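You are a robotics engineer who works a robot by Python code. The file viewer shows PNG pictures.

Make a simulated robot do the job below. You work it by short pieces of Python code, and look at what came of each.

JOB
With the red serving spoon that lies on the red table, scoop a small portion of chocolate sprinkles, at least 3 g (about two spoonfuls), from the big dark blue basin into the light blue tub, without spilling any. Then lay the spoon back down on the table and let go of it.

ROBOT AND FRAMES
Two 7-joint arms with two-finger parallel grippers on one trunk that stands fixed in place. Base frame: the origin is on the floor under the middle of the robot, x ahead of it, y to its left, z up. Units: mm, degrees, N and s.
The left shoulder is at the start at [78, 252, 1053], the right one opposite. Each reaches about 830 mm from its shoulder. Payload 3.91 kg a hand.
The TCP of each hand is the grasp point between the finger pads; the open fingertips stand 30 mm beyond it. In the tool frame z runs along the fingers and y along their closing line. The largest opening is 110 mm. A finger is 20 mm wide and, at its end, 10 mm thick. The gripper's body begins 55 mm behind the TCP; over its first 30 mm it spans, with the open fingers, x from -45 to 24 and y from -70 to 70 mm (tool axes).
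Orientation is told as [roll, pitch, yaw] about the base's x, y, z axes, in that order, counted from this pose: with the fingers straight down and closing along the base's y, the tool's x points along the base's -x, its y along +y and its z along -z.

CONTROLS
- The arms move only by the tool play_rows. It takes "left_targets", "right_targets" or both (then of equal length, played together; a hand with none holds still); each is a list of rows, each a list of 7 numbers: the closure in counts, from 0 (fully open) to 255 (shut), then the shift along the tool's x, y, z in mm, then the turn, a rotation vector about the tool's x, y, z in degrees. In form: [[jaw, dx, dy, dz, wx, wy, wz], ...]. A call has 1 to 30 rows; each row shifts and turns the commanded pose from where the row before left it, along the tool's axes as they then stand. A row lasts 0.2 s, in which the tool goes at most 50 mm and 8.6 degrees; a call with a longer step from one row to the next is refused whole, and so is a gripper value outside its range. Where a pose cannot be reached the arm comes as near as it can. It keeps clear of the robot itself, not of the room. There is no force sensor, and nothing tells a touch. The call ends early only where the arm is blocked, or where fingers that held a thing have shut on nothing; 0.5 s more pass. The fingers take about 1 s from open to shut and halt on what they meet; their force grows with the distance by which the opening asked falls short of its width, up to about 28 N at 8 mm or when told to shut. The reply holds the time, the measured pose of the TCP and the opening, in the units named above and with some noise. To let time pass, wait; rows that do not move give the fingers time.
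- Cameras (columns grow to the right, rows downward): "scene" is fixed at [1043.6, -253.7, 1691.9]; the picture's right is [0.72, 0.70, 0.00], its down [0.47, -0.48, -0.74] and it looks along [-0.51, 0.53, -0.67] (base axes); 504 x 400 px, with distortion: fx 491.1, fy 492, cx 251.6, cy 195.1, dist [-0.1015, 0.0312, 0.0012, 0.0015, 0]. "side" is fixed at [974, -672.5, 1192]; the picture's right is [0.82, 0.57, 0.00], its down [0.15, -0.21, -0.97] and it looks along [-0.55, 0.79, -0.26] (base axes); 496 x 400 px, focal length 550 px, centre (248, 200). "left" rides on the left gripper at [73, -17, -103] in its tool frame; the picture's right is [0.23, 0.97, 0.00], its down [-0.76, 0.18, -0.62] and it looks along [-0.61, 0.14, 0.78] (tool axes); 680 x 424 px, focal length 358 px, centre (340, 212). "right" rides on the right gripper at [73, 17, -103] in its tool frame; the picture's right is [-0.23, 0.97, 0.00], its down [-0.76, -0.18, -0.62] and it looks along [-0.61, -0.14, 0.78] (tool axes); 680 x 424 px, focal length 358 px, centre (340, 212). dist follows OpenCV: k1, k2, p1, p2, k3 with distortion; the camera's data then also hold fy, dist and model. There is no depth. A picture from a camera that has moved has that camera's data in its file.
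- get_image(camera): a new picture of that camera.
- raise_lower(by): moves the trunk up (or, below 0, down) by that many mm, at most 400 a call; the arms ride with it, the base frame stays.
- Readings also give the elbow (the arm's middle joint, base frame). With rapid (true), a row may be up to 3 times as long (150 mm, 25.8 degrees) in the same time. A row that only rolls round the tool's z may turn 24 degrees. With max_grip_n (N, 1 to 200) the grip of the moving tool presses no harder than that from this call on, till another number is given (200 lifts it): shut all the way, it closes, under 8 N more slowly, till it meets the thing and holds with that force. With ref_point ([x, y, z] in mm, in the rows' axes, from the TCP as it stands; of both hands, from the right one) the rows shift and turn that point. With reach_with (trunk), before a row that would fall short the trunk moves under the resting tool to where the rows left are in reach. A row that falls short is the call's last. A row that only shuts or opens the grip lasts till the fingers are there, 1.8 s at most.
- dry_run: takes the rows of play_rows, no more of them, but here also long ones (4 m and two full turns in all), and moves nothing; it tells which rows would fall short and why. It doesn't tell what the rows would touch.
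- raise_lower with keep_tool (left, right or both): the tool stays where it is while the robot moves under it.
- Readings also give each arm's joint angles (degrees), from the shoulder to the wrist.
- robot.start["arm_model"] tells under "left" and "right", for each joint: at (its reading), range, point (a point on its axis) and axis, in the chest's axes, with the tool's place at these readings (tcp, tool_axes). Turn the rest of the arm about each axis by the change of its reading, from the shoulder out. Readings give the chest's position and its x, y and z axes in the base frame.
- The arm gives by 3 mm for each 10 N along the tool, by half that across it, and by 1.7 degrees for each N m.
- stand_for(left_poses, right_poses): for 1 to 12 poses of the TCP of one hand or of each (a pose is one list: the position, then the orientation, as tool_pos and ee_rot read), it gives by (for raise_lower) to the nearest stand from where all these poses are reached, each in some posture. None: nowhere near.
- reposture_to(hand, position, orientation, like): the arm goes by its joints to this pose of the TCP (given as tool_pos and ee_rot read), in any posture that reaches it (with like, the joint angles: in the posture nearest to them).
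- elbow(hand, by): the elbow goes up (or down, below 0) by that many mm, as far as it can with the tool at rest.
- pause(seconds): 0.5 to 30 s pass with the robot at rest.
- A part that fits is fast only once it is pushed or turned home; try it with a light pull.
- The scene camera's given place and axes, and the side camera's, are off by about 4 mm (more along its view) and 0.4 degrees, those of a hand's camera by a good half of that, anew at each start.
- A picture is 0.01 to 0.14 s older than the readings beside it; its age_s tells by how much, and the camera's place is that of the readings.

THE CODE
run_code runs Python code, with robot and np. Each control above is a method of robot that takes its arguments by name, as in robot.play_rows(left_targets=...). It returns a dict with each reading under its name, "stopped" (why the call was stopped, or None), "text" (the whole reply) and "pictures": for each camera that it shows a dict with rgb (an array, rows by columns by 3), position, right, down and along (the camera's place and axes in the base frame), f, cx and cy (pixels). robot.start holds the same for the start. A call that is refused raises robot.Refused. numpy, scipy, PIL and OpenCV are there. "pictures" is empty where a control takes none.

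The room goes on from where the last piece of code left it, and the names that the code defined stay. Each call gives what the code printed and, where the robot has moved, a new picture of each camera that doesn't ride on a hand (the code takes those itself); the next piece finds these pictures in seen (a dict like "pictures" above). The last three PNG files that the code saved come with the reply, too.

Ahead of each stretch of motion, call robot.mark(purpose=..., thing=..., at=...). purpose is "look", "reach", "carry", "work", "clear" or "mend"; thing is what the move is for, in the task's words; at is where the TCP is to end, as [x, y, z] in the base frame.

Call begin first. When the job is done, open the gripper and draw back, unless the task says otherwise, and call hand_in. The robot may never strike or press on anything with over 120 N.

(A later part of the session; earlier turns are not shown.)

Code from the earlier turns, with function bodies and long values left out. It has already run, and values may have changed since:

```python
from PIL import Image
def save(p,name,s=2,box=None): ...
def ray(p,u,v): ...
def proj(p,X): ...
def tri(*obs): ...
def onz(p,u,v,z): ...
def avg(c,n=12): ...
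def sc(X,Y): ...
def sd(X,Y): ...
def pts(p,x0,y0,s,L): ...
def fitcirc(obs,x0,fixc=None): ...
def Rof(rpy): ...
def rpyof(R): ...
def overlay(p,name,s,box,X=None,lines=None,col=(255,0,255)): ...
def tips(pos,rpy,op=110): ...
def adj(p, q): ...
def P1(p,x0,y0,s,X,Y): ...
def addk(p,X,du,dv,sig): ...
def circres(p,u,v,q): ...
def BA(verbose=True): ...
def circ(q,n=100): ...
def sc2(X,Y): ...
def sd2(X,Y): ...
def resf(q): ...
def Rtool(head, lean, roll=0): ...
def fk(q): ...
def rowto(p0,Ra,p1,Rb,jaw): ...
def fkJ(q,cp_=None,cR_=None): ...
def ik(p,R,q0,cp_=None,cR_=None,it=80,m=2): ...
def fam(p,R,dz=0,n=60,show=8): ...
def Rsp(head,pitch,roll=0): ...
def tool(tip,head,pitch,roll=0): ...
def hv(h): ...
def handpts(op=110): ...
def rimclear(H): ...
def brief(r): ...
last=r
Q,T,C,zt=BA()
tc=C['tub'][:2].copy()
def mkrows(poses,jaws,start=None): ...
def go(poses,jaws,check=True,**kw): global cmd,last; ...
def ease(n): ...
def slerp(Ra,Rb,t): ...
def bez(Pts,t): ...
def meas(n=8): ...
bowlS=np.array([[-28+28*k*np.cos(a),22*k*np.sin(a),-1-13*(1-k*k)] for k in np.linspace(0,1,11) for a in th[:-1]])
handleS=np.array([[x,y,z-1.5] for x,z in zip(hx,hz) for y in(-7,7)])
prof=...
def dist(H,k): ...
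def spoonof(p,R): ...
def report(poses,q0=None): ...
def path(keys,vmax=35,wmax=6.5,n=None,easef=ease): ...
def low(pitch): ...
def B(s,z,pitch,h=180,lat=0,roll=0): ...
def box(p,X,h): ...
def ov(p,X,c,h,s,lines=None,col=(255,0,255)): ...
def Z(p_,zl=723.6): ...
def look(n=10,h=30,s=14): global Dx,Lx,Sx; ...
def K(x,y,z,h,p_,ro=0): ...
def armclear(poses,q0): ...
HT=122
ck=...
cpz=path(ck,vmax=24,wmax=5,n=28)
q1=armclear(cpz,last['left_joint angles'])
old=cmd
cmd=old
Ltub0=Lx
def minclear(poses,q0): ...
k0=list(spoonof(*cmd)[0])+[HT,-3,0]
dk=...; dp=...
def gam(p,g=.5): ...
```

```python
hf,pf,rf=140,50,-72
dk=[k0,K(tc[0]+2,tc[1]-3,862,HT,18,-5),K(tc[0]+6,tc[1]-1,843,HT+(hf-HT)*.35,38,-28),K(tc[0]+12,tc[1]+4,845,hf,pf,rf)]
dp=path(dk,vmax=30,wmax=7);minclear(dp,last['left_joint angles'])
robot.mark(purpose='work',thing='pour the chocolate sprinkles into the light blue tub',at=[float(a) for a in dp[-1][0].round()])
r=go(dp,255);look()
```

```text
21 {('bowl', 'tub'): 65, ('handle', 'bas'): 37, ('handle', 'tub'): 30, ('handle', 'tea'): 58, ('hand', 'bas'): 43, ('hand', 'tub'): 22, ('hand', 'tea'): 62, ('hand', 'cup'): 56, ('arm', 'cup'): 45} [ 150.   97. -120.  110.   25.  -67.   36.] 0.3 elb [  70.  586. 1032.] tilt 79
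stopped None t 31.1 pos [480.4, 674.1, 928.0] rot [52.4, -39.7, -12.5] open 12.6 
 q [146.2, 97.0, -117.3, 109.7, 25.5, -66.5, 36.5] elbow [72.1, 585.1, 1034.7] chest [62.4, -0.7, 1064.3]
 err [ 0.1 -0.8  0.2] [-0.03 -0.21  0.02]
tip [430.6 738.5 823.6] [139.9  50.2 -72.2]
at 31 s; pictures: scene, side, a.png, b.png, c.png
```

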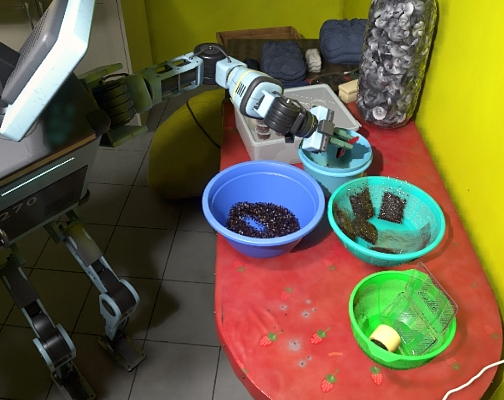

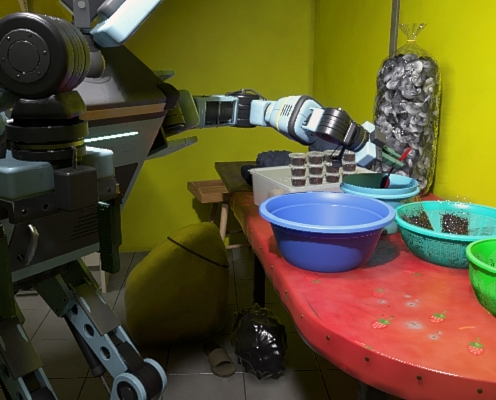

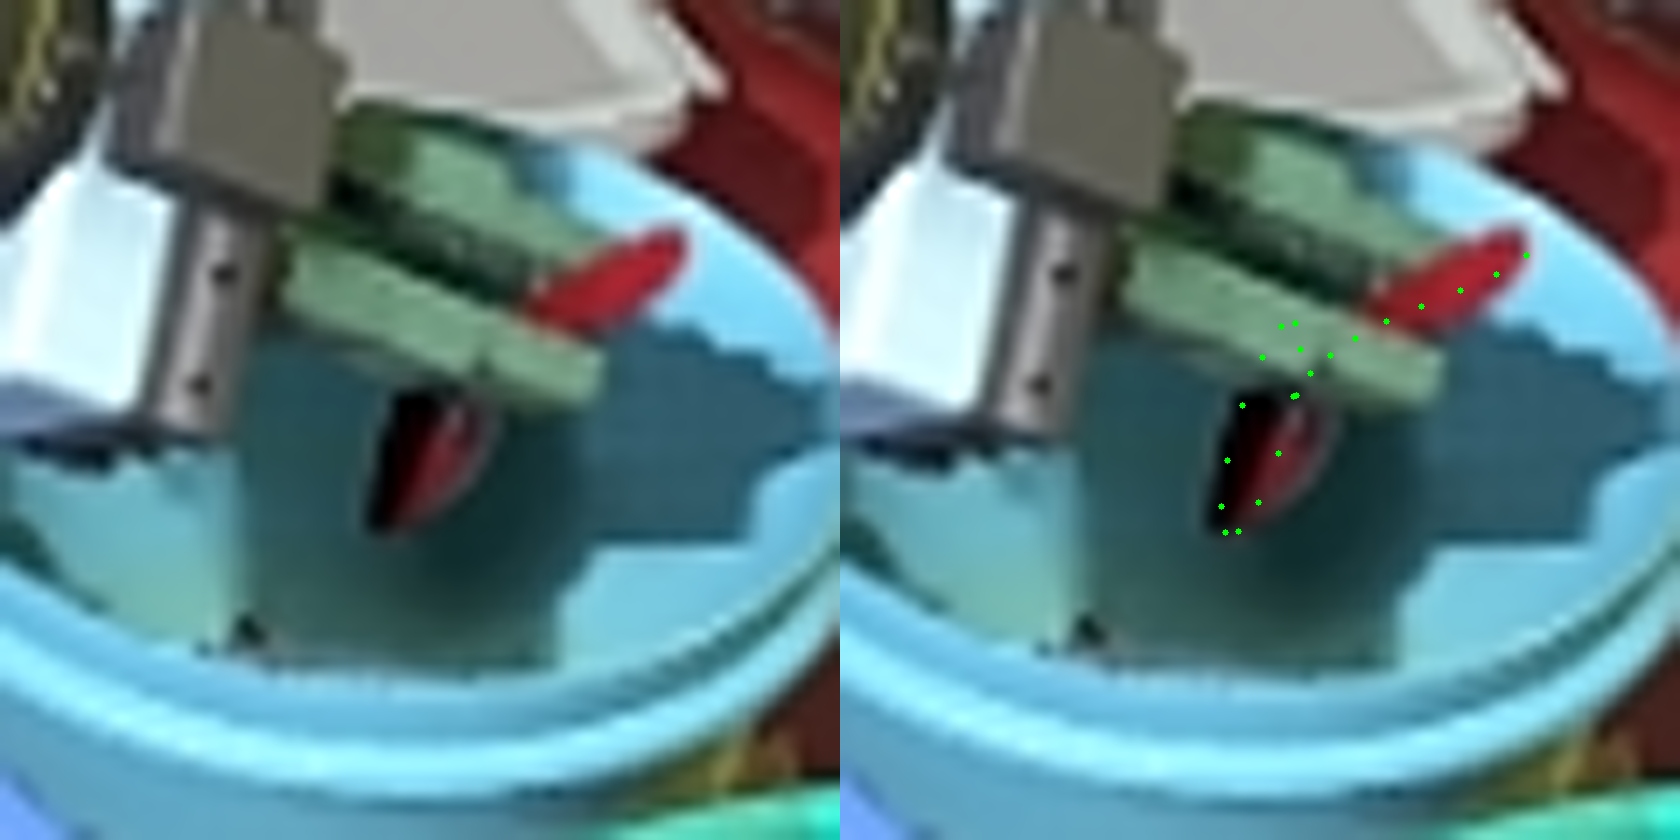

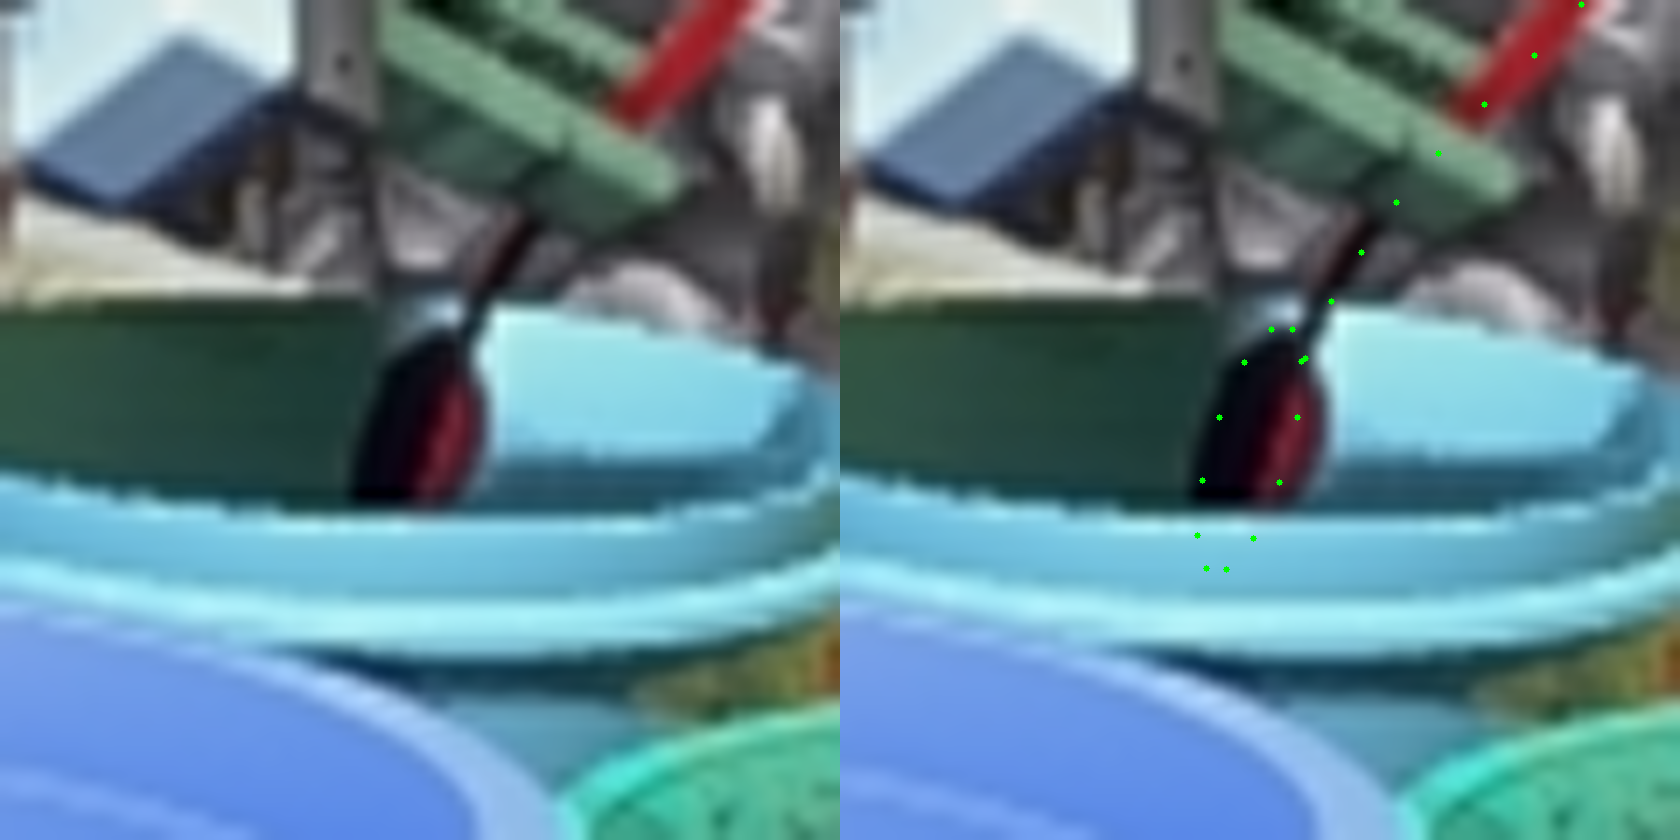

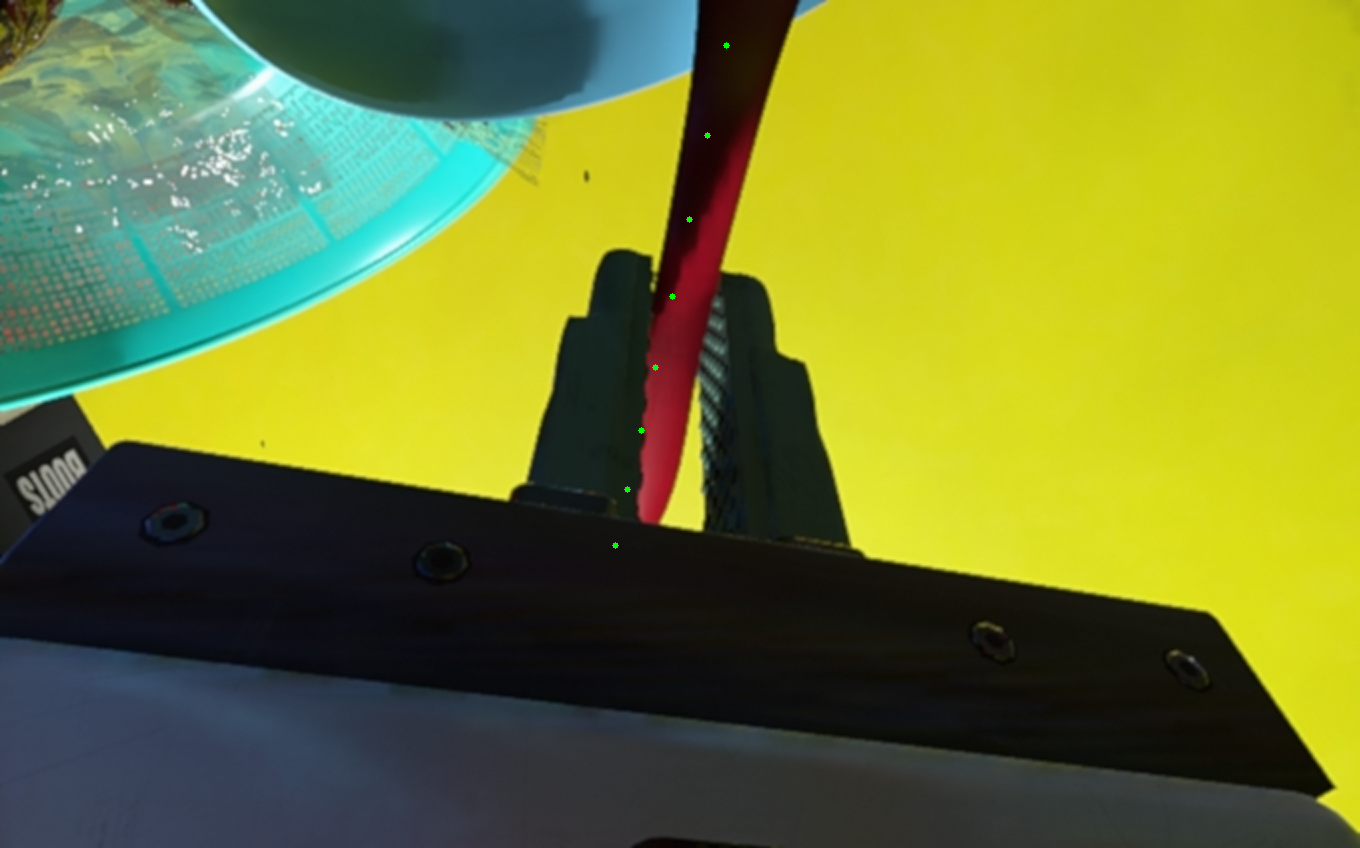

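```python
H2=143
cmd[0]=np.array(last['left_tool_pos'])
k0=list(spoonof(*cmd)[0])+[hf,pf,rf]
rk=[k0,[432,715,868,141,48,-58],[432,640,888,142,46,-38],[432,545,880,143,47,-16],[432,455,820,143,50,-3],B(-13,750,52,H2)]
rp=path(rk,vmax=40,wmax=7);report(rp);q1=minclear(rp,last['left_joint angles'])
sk=[B(-13,750,52,H2),B(-8,731,51,H2),B(4,Z(47),47,H2),B(27,Z(39),39,H2),B(50,Z(31),31,H2),B(72,Z(27),27,H2),B(84,729,22,H2),B(92,734,14,H2),B(97,743,6,H2),B(99,756,0,H2),B(97,778,-3,H2)]
sp=path(sk,vmax=9,wmax=4.5,n=29);q2=minclear(sp,q1)
print(robot.dry_run(left_targets=mkrows(rp+sp[2::3],255)[:30])['text'])
```

```text
[431. 736. 834.] [140.  50. -70.] | tub 65.1 z830 | tub 62.7 z872 | tub 53.4 z895 | step 10 2.4 [ 147   97 -116  110   29  -67   32] 0 elb 1035
[431. 731. 847.] [140.  49. -66.] | tub 64.6 z843 | tub 68.0 z885 | tub 67.5 z914 | step 14 3.4 [ 148   97 -113  110   35  -67   26] 0 elb 1035
[432. 723. 861.] [141.  48. -62.] | tub 62.8 z857 | tub 71.6 z899 | tub 78.9 z931 | step 16 4.3 [ 150   97 -111  109   41  -68   19] 0 elb 1037
[432. 711. 871.] [141.  48. -56.] | tub 58.1 z867 | tub 71.9 z908 | tub 87.5 z940 | step 15 5.0 [ 151   97 -109  109   48  -70   12] 0 elb 1039
[432. 692. 879.] [141.  47. -50.] | tub 48.5 z875 | tub 69.6 z916 | tub 95.6 z948 | step 20 5.7 [ 152   96 -107  109   54  -73    7] 0 elb 1043
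[432. 666. 886.] [142.  46. -44.] | tub 37.7 z882 | tub 69.7 z922 | tub 106.5 z954 | step 25 6.1 [ 153   94 -106  109   61  -75    3] 0 elb 1048
[432. 638. 888.] [142.  46. -37.] | tub 32.5 z885 | tub 74.4 z925 | basin 113.9 z957 | step 26 6.5 [ 154   93 -105  109   68  -78    0] 0 elb 1053
[432. 610. 887.] [142.  46. -30.] | tub 35.4 z885 | basin 81.6 z925 | basin 114.1 z957 | step 25 6.7 [ 155   91 -104  109   75  -79   -2] 0 elb 1058
[432. 581. 885.] [143.  46. -23.] | basin 40.1 z883 | basin 81.2 z923 | basin 116.9 z956 | step 26 6.8 [ 155   90 -104  109   82  -79   -5] 0 elb 1063
[432. 548. 881.] [143.  47. -17.] | basin 43.1 z879 | basin 85.4 z920 | basin 119.9 z954 | step 30 6.7 [ 155   88 -105  109   88  -79   -6] 0 elb 1068
[432. 514. 869.] [143.  48. -11.] | basin 56.6 z868 | basin 91.4 z909 | basin 114.2 z944 | step 34 5.8 [ 154   87 -105  111   92  -77   -6] 0 elb 1070
[432. 484. 849.] [143.  49.  -7.] | basin 73.6 z849 | basin 96.0 z890 | basin 102.7 z927 | step 32 4.3 [ 152   86 -107  113   95  -73   -6] 0 elb 1070
[432. 461. 827.] [143.  50.  -4.] | basin 85.3 z826 | basin 94.3 z869 | basin 86.2 z907 | step 30 3.2 [ 150   86 -109  115   96  -69   -6] 0 elb 1068
[432. 444. 804.] [143.  51.  -2.] | basin 81.9 z803 | basin 75.5 z846 | basin 66.0 z885 | step 27 2.0 [ 147   85 -110  116   95  -64   -6] 0 elb 1066
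[432. 434. 781.] [143.  51.  -1.] | basin 59.8 z781 | basin 57.0 z825 | basin 48.8 z864 | step 23 1.3 [ 145   85 -112  117   94  -60   -6] 0 elb 1064
[432. 428. 763.] [143.  52.  -0.] | basin 41.4 z762 | basin 41.7 z807 | basin 38.4 z846 | step 19 0.7 [ 143   85 -114  118   93  -57   -6] 0 elb 1061
[432. 425. 750.] [143.  52.   0.] | basin 28.4 z749 | basin 32.4 z794 | basin 33.7 z834 | step 13 0.4 [ 142   85 -115  118   92  -54   -5] 0 elb 1060
17 {('bowl', 'bas'): 28, ('bowl', 'tub'): 33, ('handle', 'bas'): 32, ('handle', 'tub'): 63, ('hand', 'bas'): 34, ('hand', 'tub'): 53, ('arm', 'cup'): 53} [ 142.   85. -115.  118.   92.  -54.   -5.] 0.0 elb [ 136.  582. 1060.] tilt 52
29 {('bowl', 'bas'): 3, ('handle', 'bas'): 12, ('hand', 'bas'): 10, ('arm', 'bas'): 43} [ 136.   57. -124.  100.   95.  -91.    2.] 0.3 elb [ 277.  519. 1083.] tilt 3
every row is in reach
at 31 s; pictures: scene, side
```

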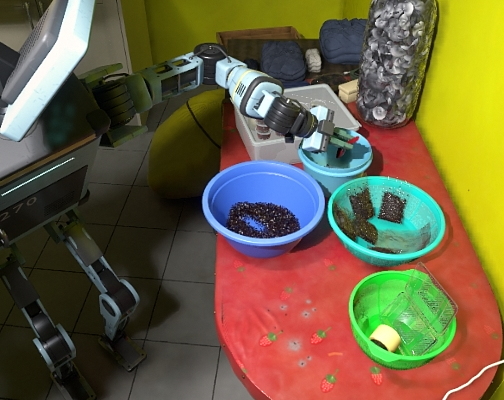

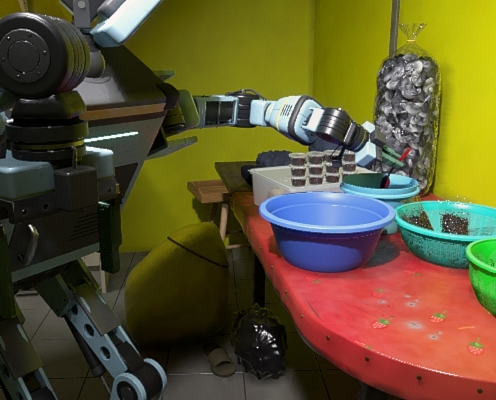

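```python
robot.mark(purpose='carry',thing='red serving spoon back to the big dark blue basin',at=[float(a) for a in rp[-1][0].round()])
r=go(rp,255)
if r and r['stopped'] is None and np.linalg.norm(np.array(r['left_tool_pos'])-cmd[0])<3:
    cmd[0]=(cmd[0]+np.array(r['left_tool_pos']))/2
    robot.mark(purpose='work',thing='chocolate sprinkles in the big dark blue basin',at=[float(a) for a in sp[-1][0].round()])
    r=go(sp,255)
look()
```

```text
stopped None t 35.1 pos [485.6, 385.3, 864.4] rot [0.3, -30.0, -37.2] open 12.6 
 q [130.8, 85.2, -102.9, 117.8, 90.7, -55.5, -5.2] elbow [135.4, 581.3, 1054.8] chest [62.2, -0.7, 1064.4]
 err [ 0.6  0.3 -0.1] [ 0.21 -0.16 -0.05]
stopped None t 41.2 pos [450.5, 411.9, 789.9] rot [0.1, 25.0, -36.7] open 12.6 
 q [130.8, 58.8, -117.4, 99.4, 92.0, -94.2, 2.5] elbow [272.2, 523.8, 1069.9] chest [60.6, 0.1, 1066.5]
 err [1.  0.1 0.7] [ 0.07 -0.05  0.26]
tip [344.7 490.6 778.7] [143.3  -3.   -0.1]
at 41 s; pictures: scene, side, a.png, b.png, c.png
```

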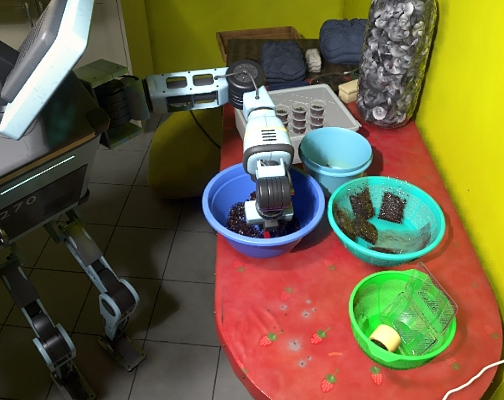

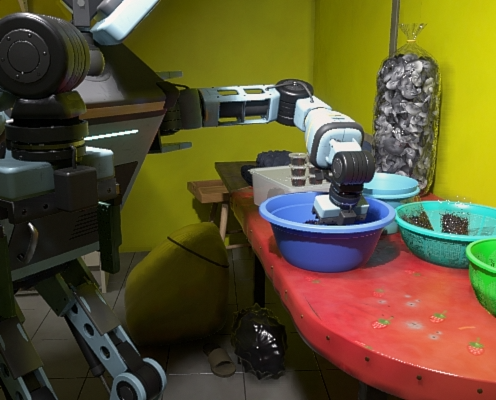

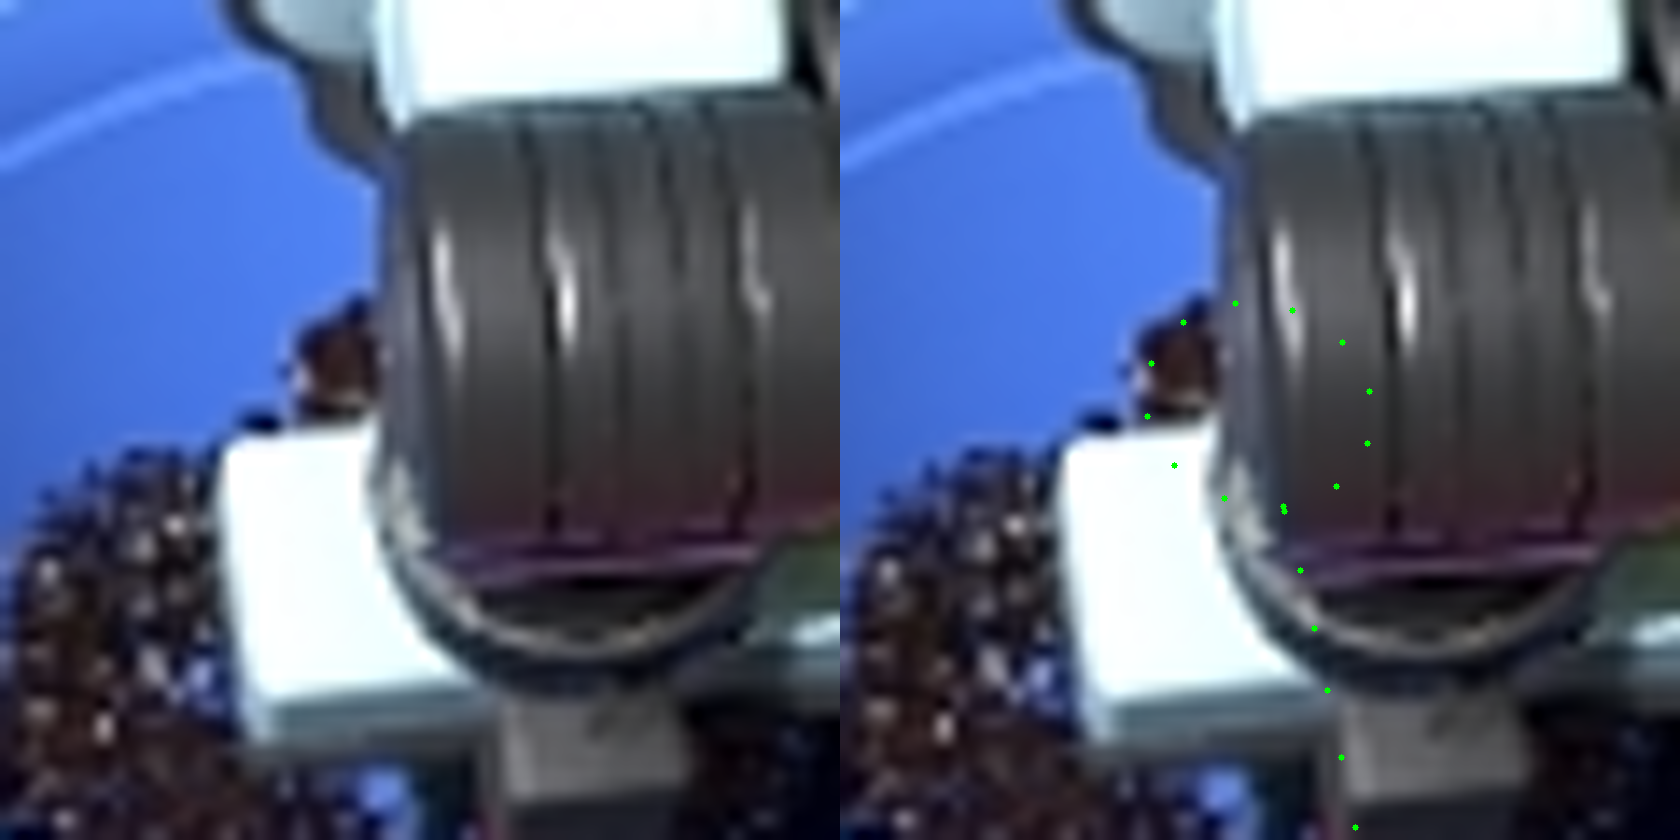

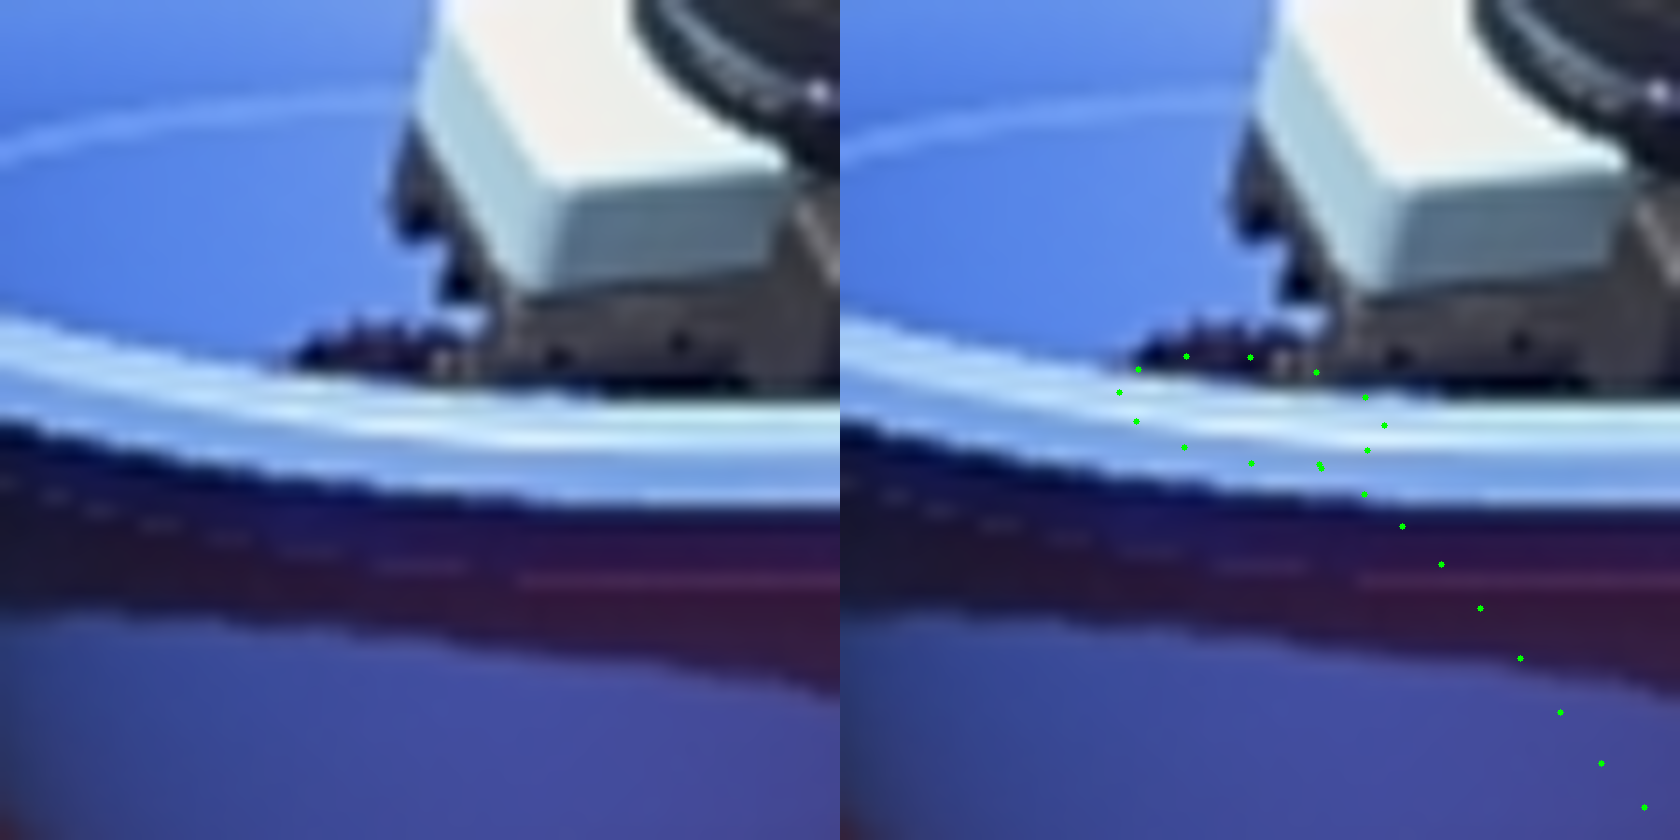

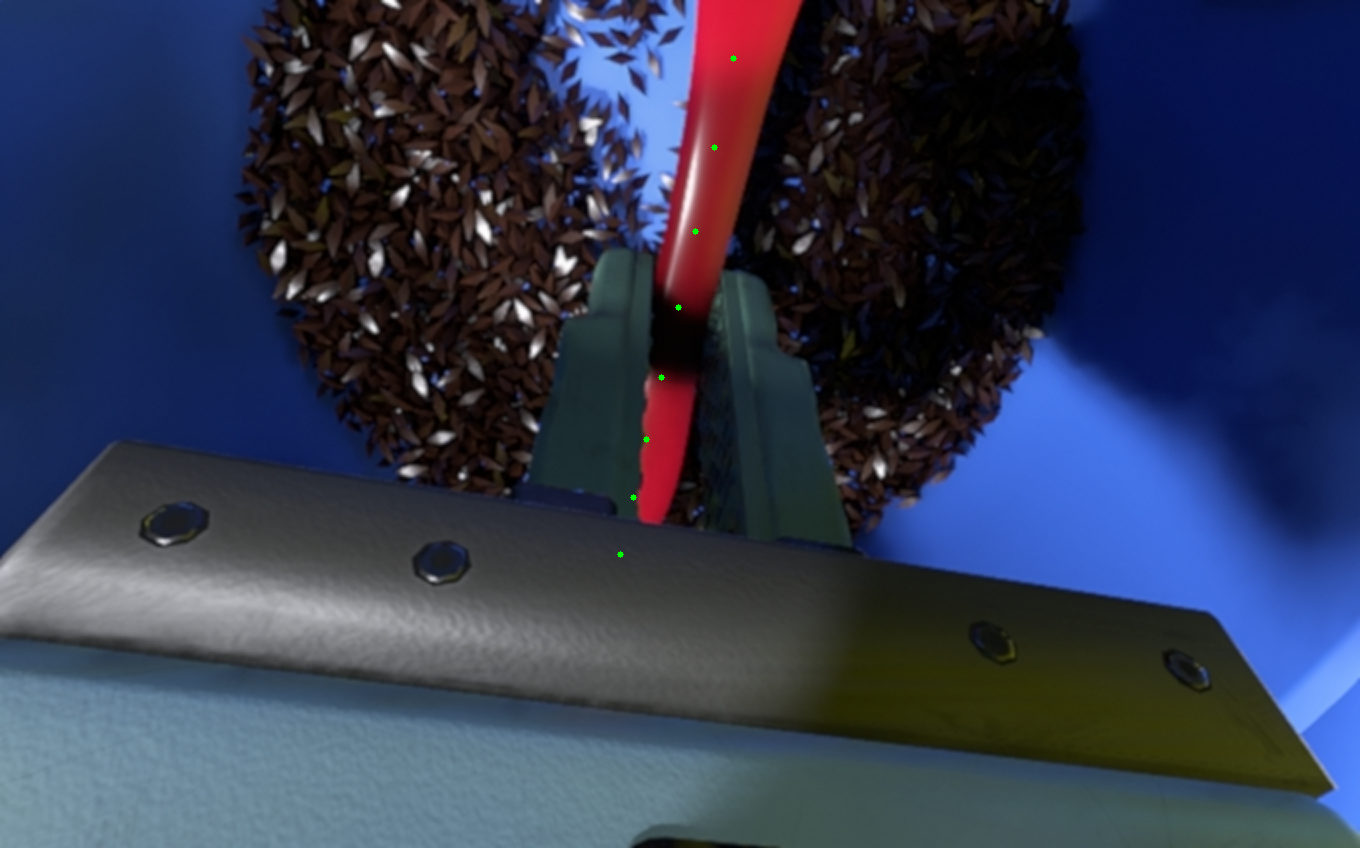

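```python
for u in (250,340,430):
    X=onz(Ltub0,u,0,722);print(((X[:2]-tc)@hv(HT)).round(),((X[:2]-tc)@hv(HT+90)).round())
Lb2=Lx
cmd[0]=np.array(last['left_tool_pos'])
k0=list(spoonof(*cmd)[0])+[H2,-3,0]
e_=tc+hv(HT)*16
ck=[k0,K(368,477,825,142,-3),K(385,500,878,137,-3),K(416,560,891,131,-3),K(427,640,893,126,-3),K(e_[0]+2,e_[1],895,HT,-3)]
cpz=path(ck,vmax=24,wmax=5,n=26);q1=minclear(cpz,last['left_joint angles'])
robot.mark(purpose='carry',thing='spoonful of chocolate sprinkles to the light blue tub',at=[float(a) for a in cpz[-1][0].round()])
r=go(cpz,255);look()
Ltub1=adj(avg('left',10),Q['left']);save(gam(Ltub1),'a.png',5,(160,0,480,200))
```

```text
-7.0 72.0
9.0 6.0
25.0 -64.0
26 {('bowl', 'bas'): 23, ('bowl', 'tub'): 26, ('bowl', 'cup'): 68, ('handle', 'bas'): 28, ('handle', 'tub'): 26, ('handle', 'tea'): 58, ('hand', 'bas'): 12, ('hand', 'tub'): 23, ('hand', 'tea'): 64, ('arm', 'bas'): 57} [ 145.   69. -117.   72.   78. -100.  -59.] 0.3 elb [ 216.  554. 1094.] tilt 3
stopped None t 46.8 pos [479.6, 649.5, 906.8] rot [-0.1, 25.1, -57.8] open 12.6 
 q [144.9, 69.3, -117.3, 71.7, 78.1, -99.8, -58.7] elbow [215.6, 555.0, 1095.6] chest [61.1, 1.1, 1064.4]
 err [-1.2  0.2 -0.9] [0.04 0.13 0.24]
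tip [409.  760.9 895.8] [122.2  -3.1   0.1]
at 47 s; pictures: scene, side, b.png, c.png, a.png
```

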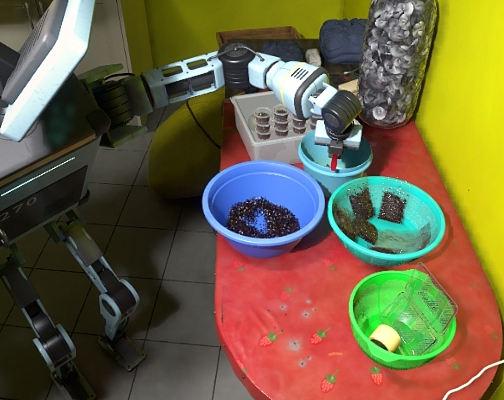

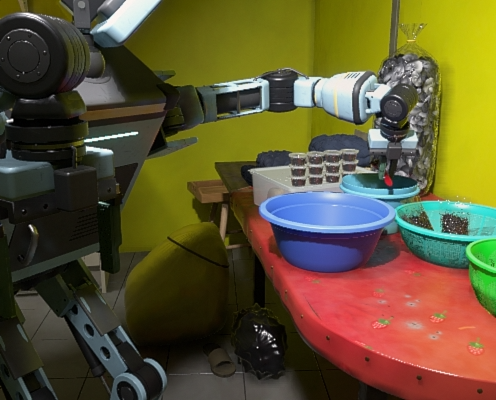

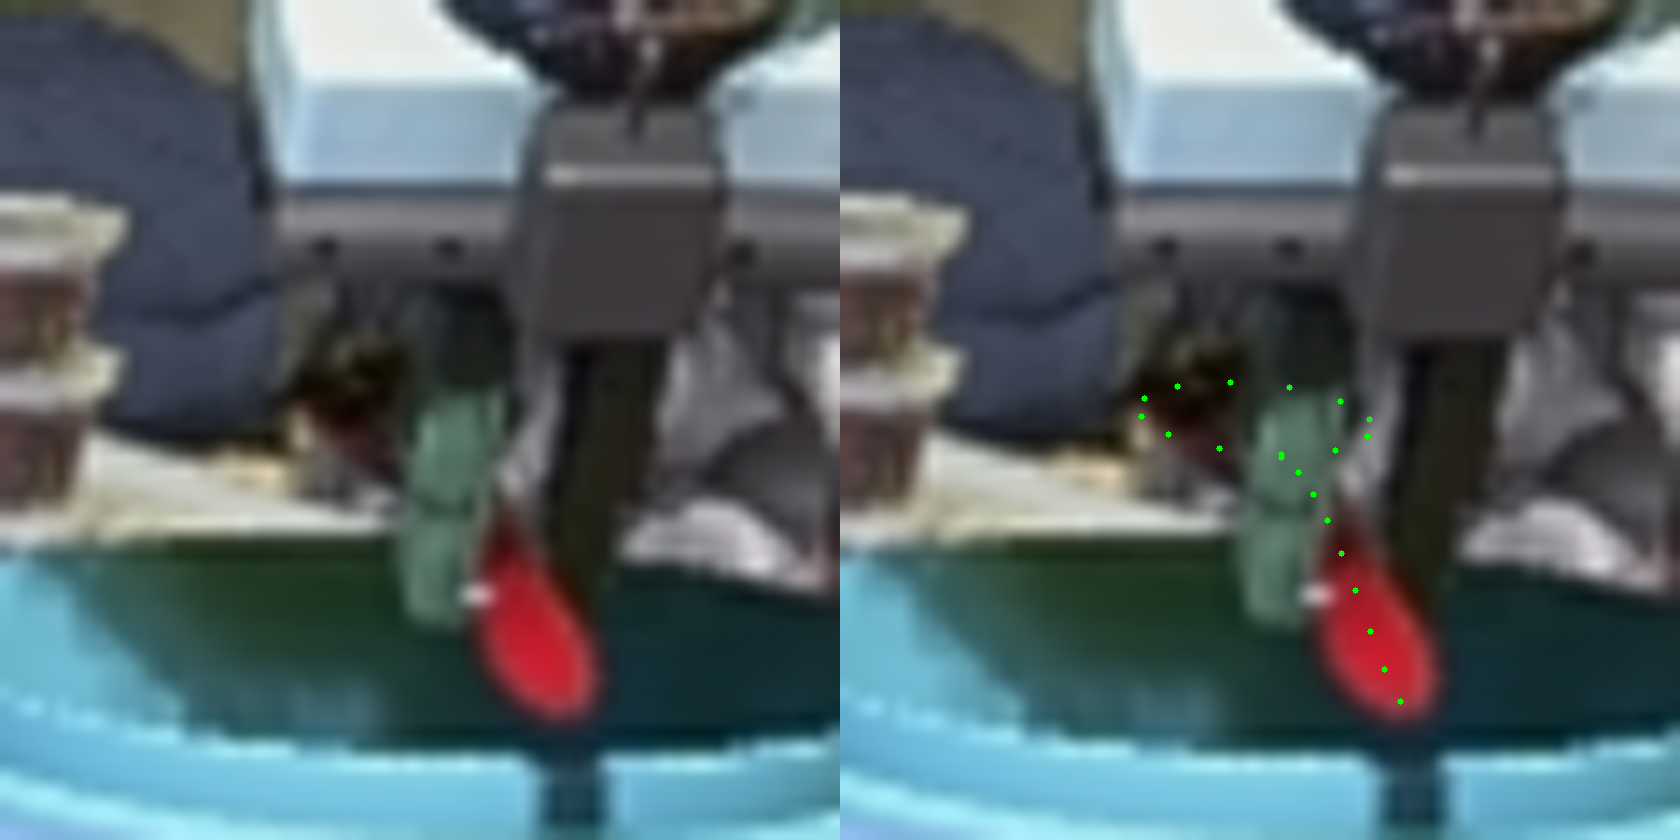

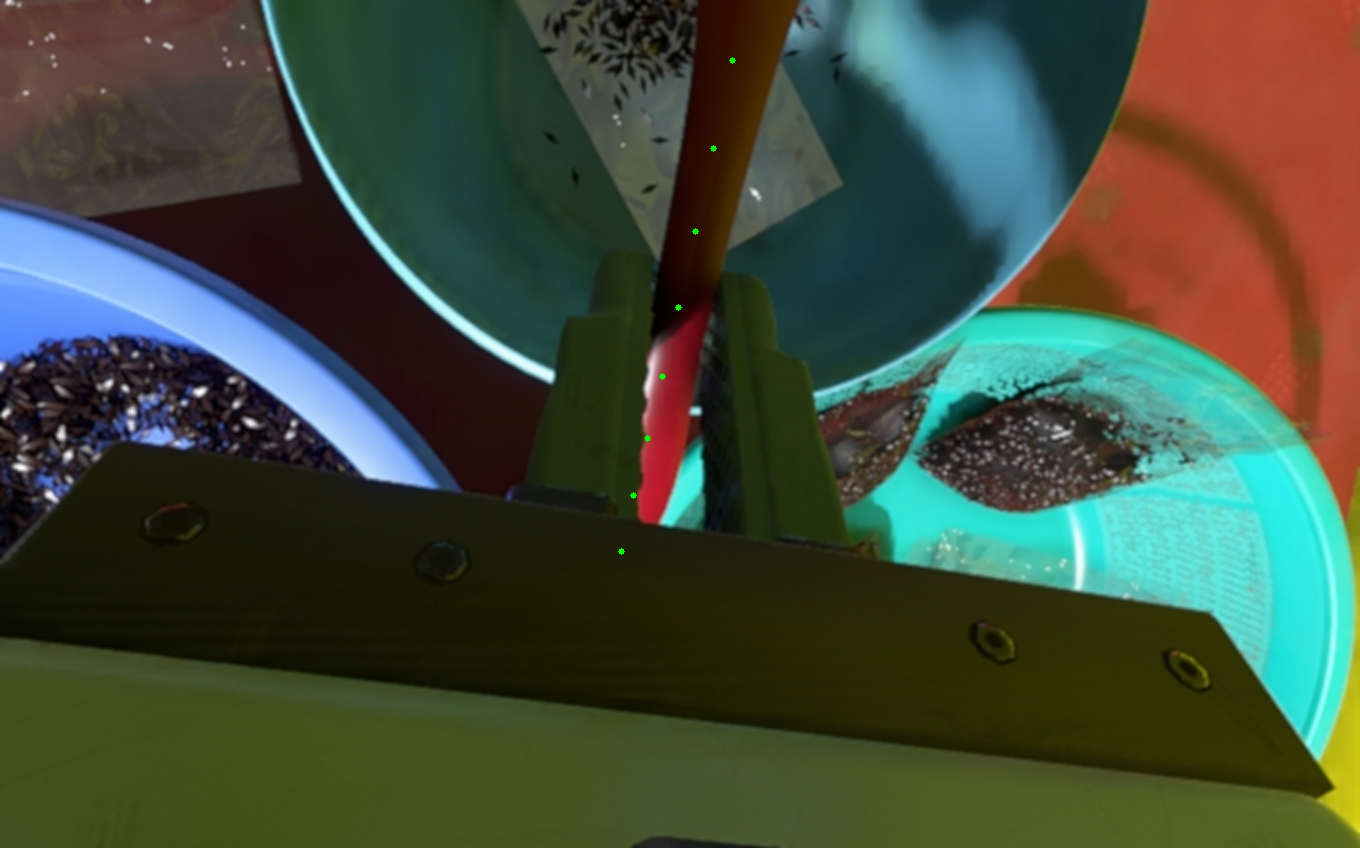

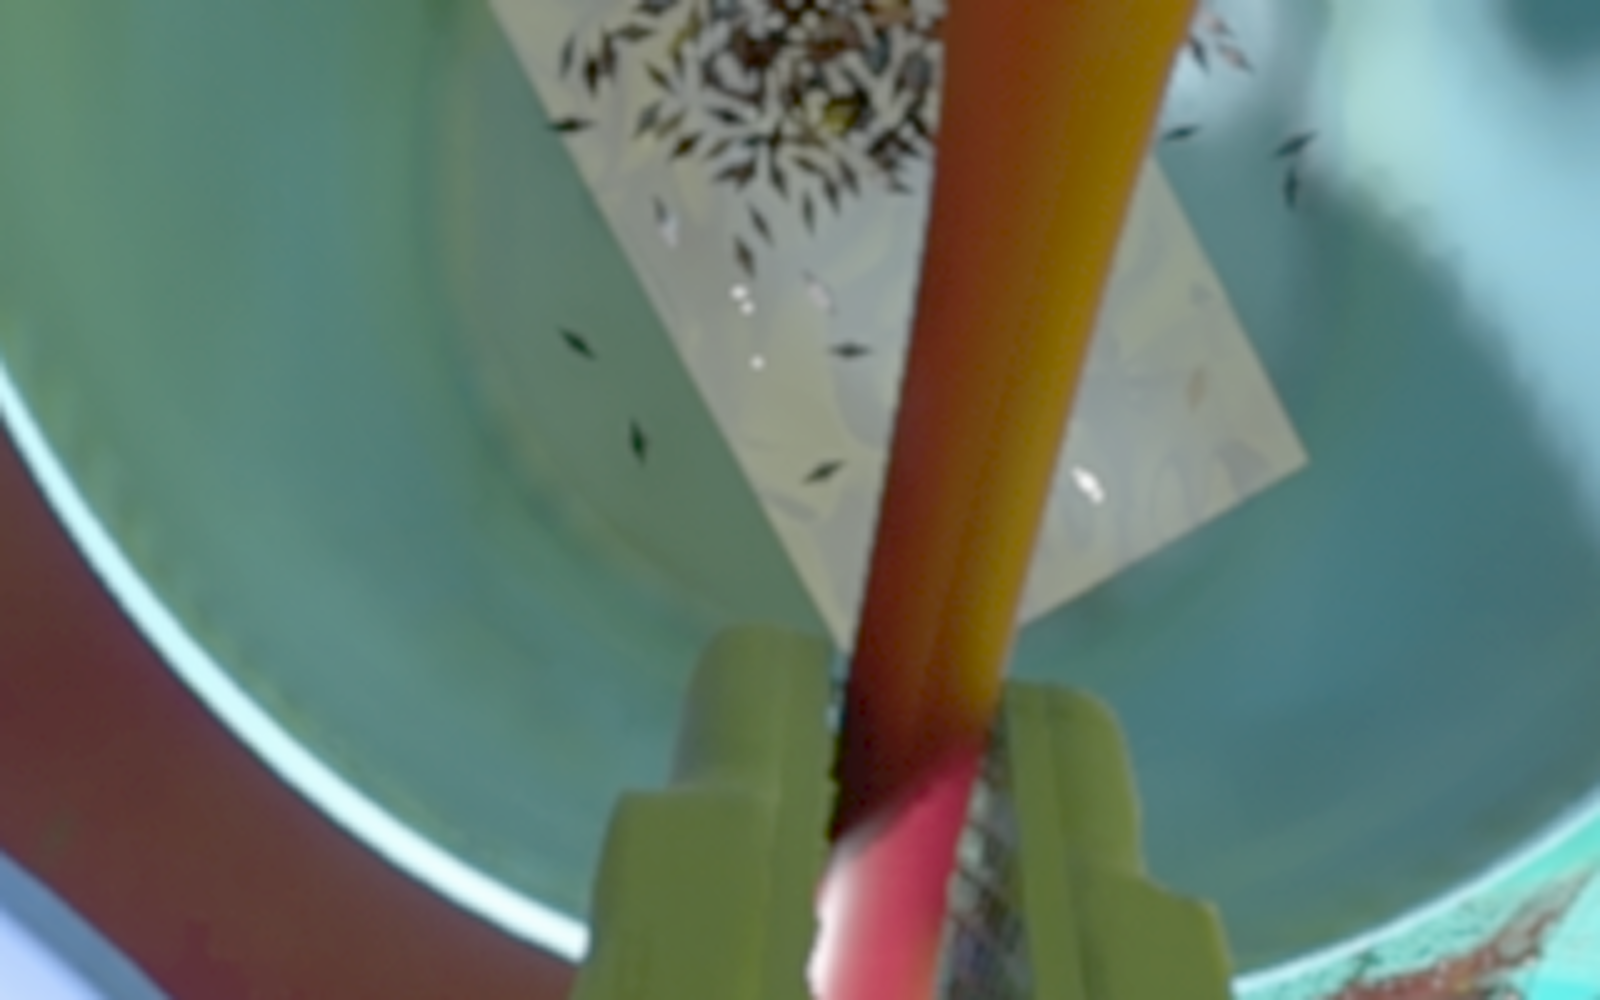

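```python
cmd[0]=np.array(last['left_tool_pos'])
k0=list(spoonof(*cmd)[0])+[HT,-3,0]
hf,pf,rf=140,50,-76
dk=[k0,K(tc[0]-1,tc[1]+2,862,HT,18,-5),K(tc[0]+6,tc[1]-1,843,HT+(hf-HT)*.35,38,-28),K(tc[0]+12,tc[1]+4,847,hf,pf,rf)]
dp=path(dk,vmax=30,wmax=7);minclear(dp,last['left_joint angles'])
robot.mark(purpose='work',thing='pour the chocolate sprinkles into the light blue tub',at=[float(a) for a in dp[-1][0].round()])
r=go(dp,255);look(n=16)
for f in('a.png','b.png'):
    im=np.array(Image.open(f));Image.fromarray((255*(im/255.)**.55).astype(np.uint8)).save(f)
```

```text
22 {('bowl', 'tub'): 65, ('bowl', 'cup'): 68, ('handle', 'bas'): 45, ('handle', 'tub'): 26, ('handle', 'tea'): 59, ('hand', 'bas'): 37, ('hand', 'tub'): 24, ('hand', 'tea'): 66, ('hand', 'cup'): 58, ('arm', 'cup'): 46} [ 146.   96. -119.  110.   22.  -70.   42.] 0.3 elb [  78.  586. 1037.] tilt 81
stopped None t 51.6 pos [480.5, 675.1, 930.3] rot [55.2, -41.0, -11.4] open 12.6 
 q [140.8, 95.6, -113.2, 110.1, 22.0, -69.3, 41.6] elbow [77.3, 586.9, 1036.9] chest [62.4, 0.5, 1061.0]
 err [-0.3  1.1  1.3] [-0.17 -0.28 -0.14]
tip [430.6 740.2 826.4] [139.8  50.3 -76.1]
at 52 s; pictures: scene, side, c.png, a.png, b.png
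```

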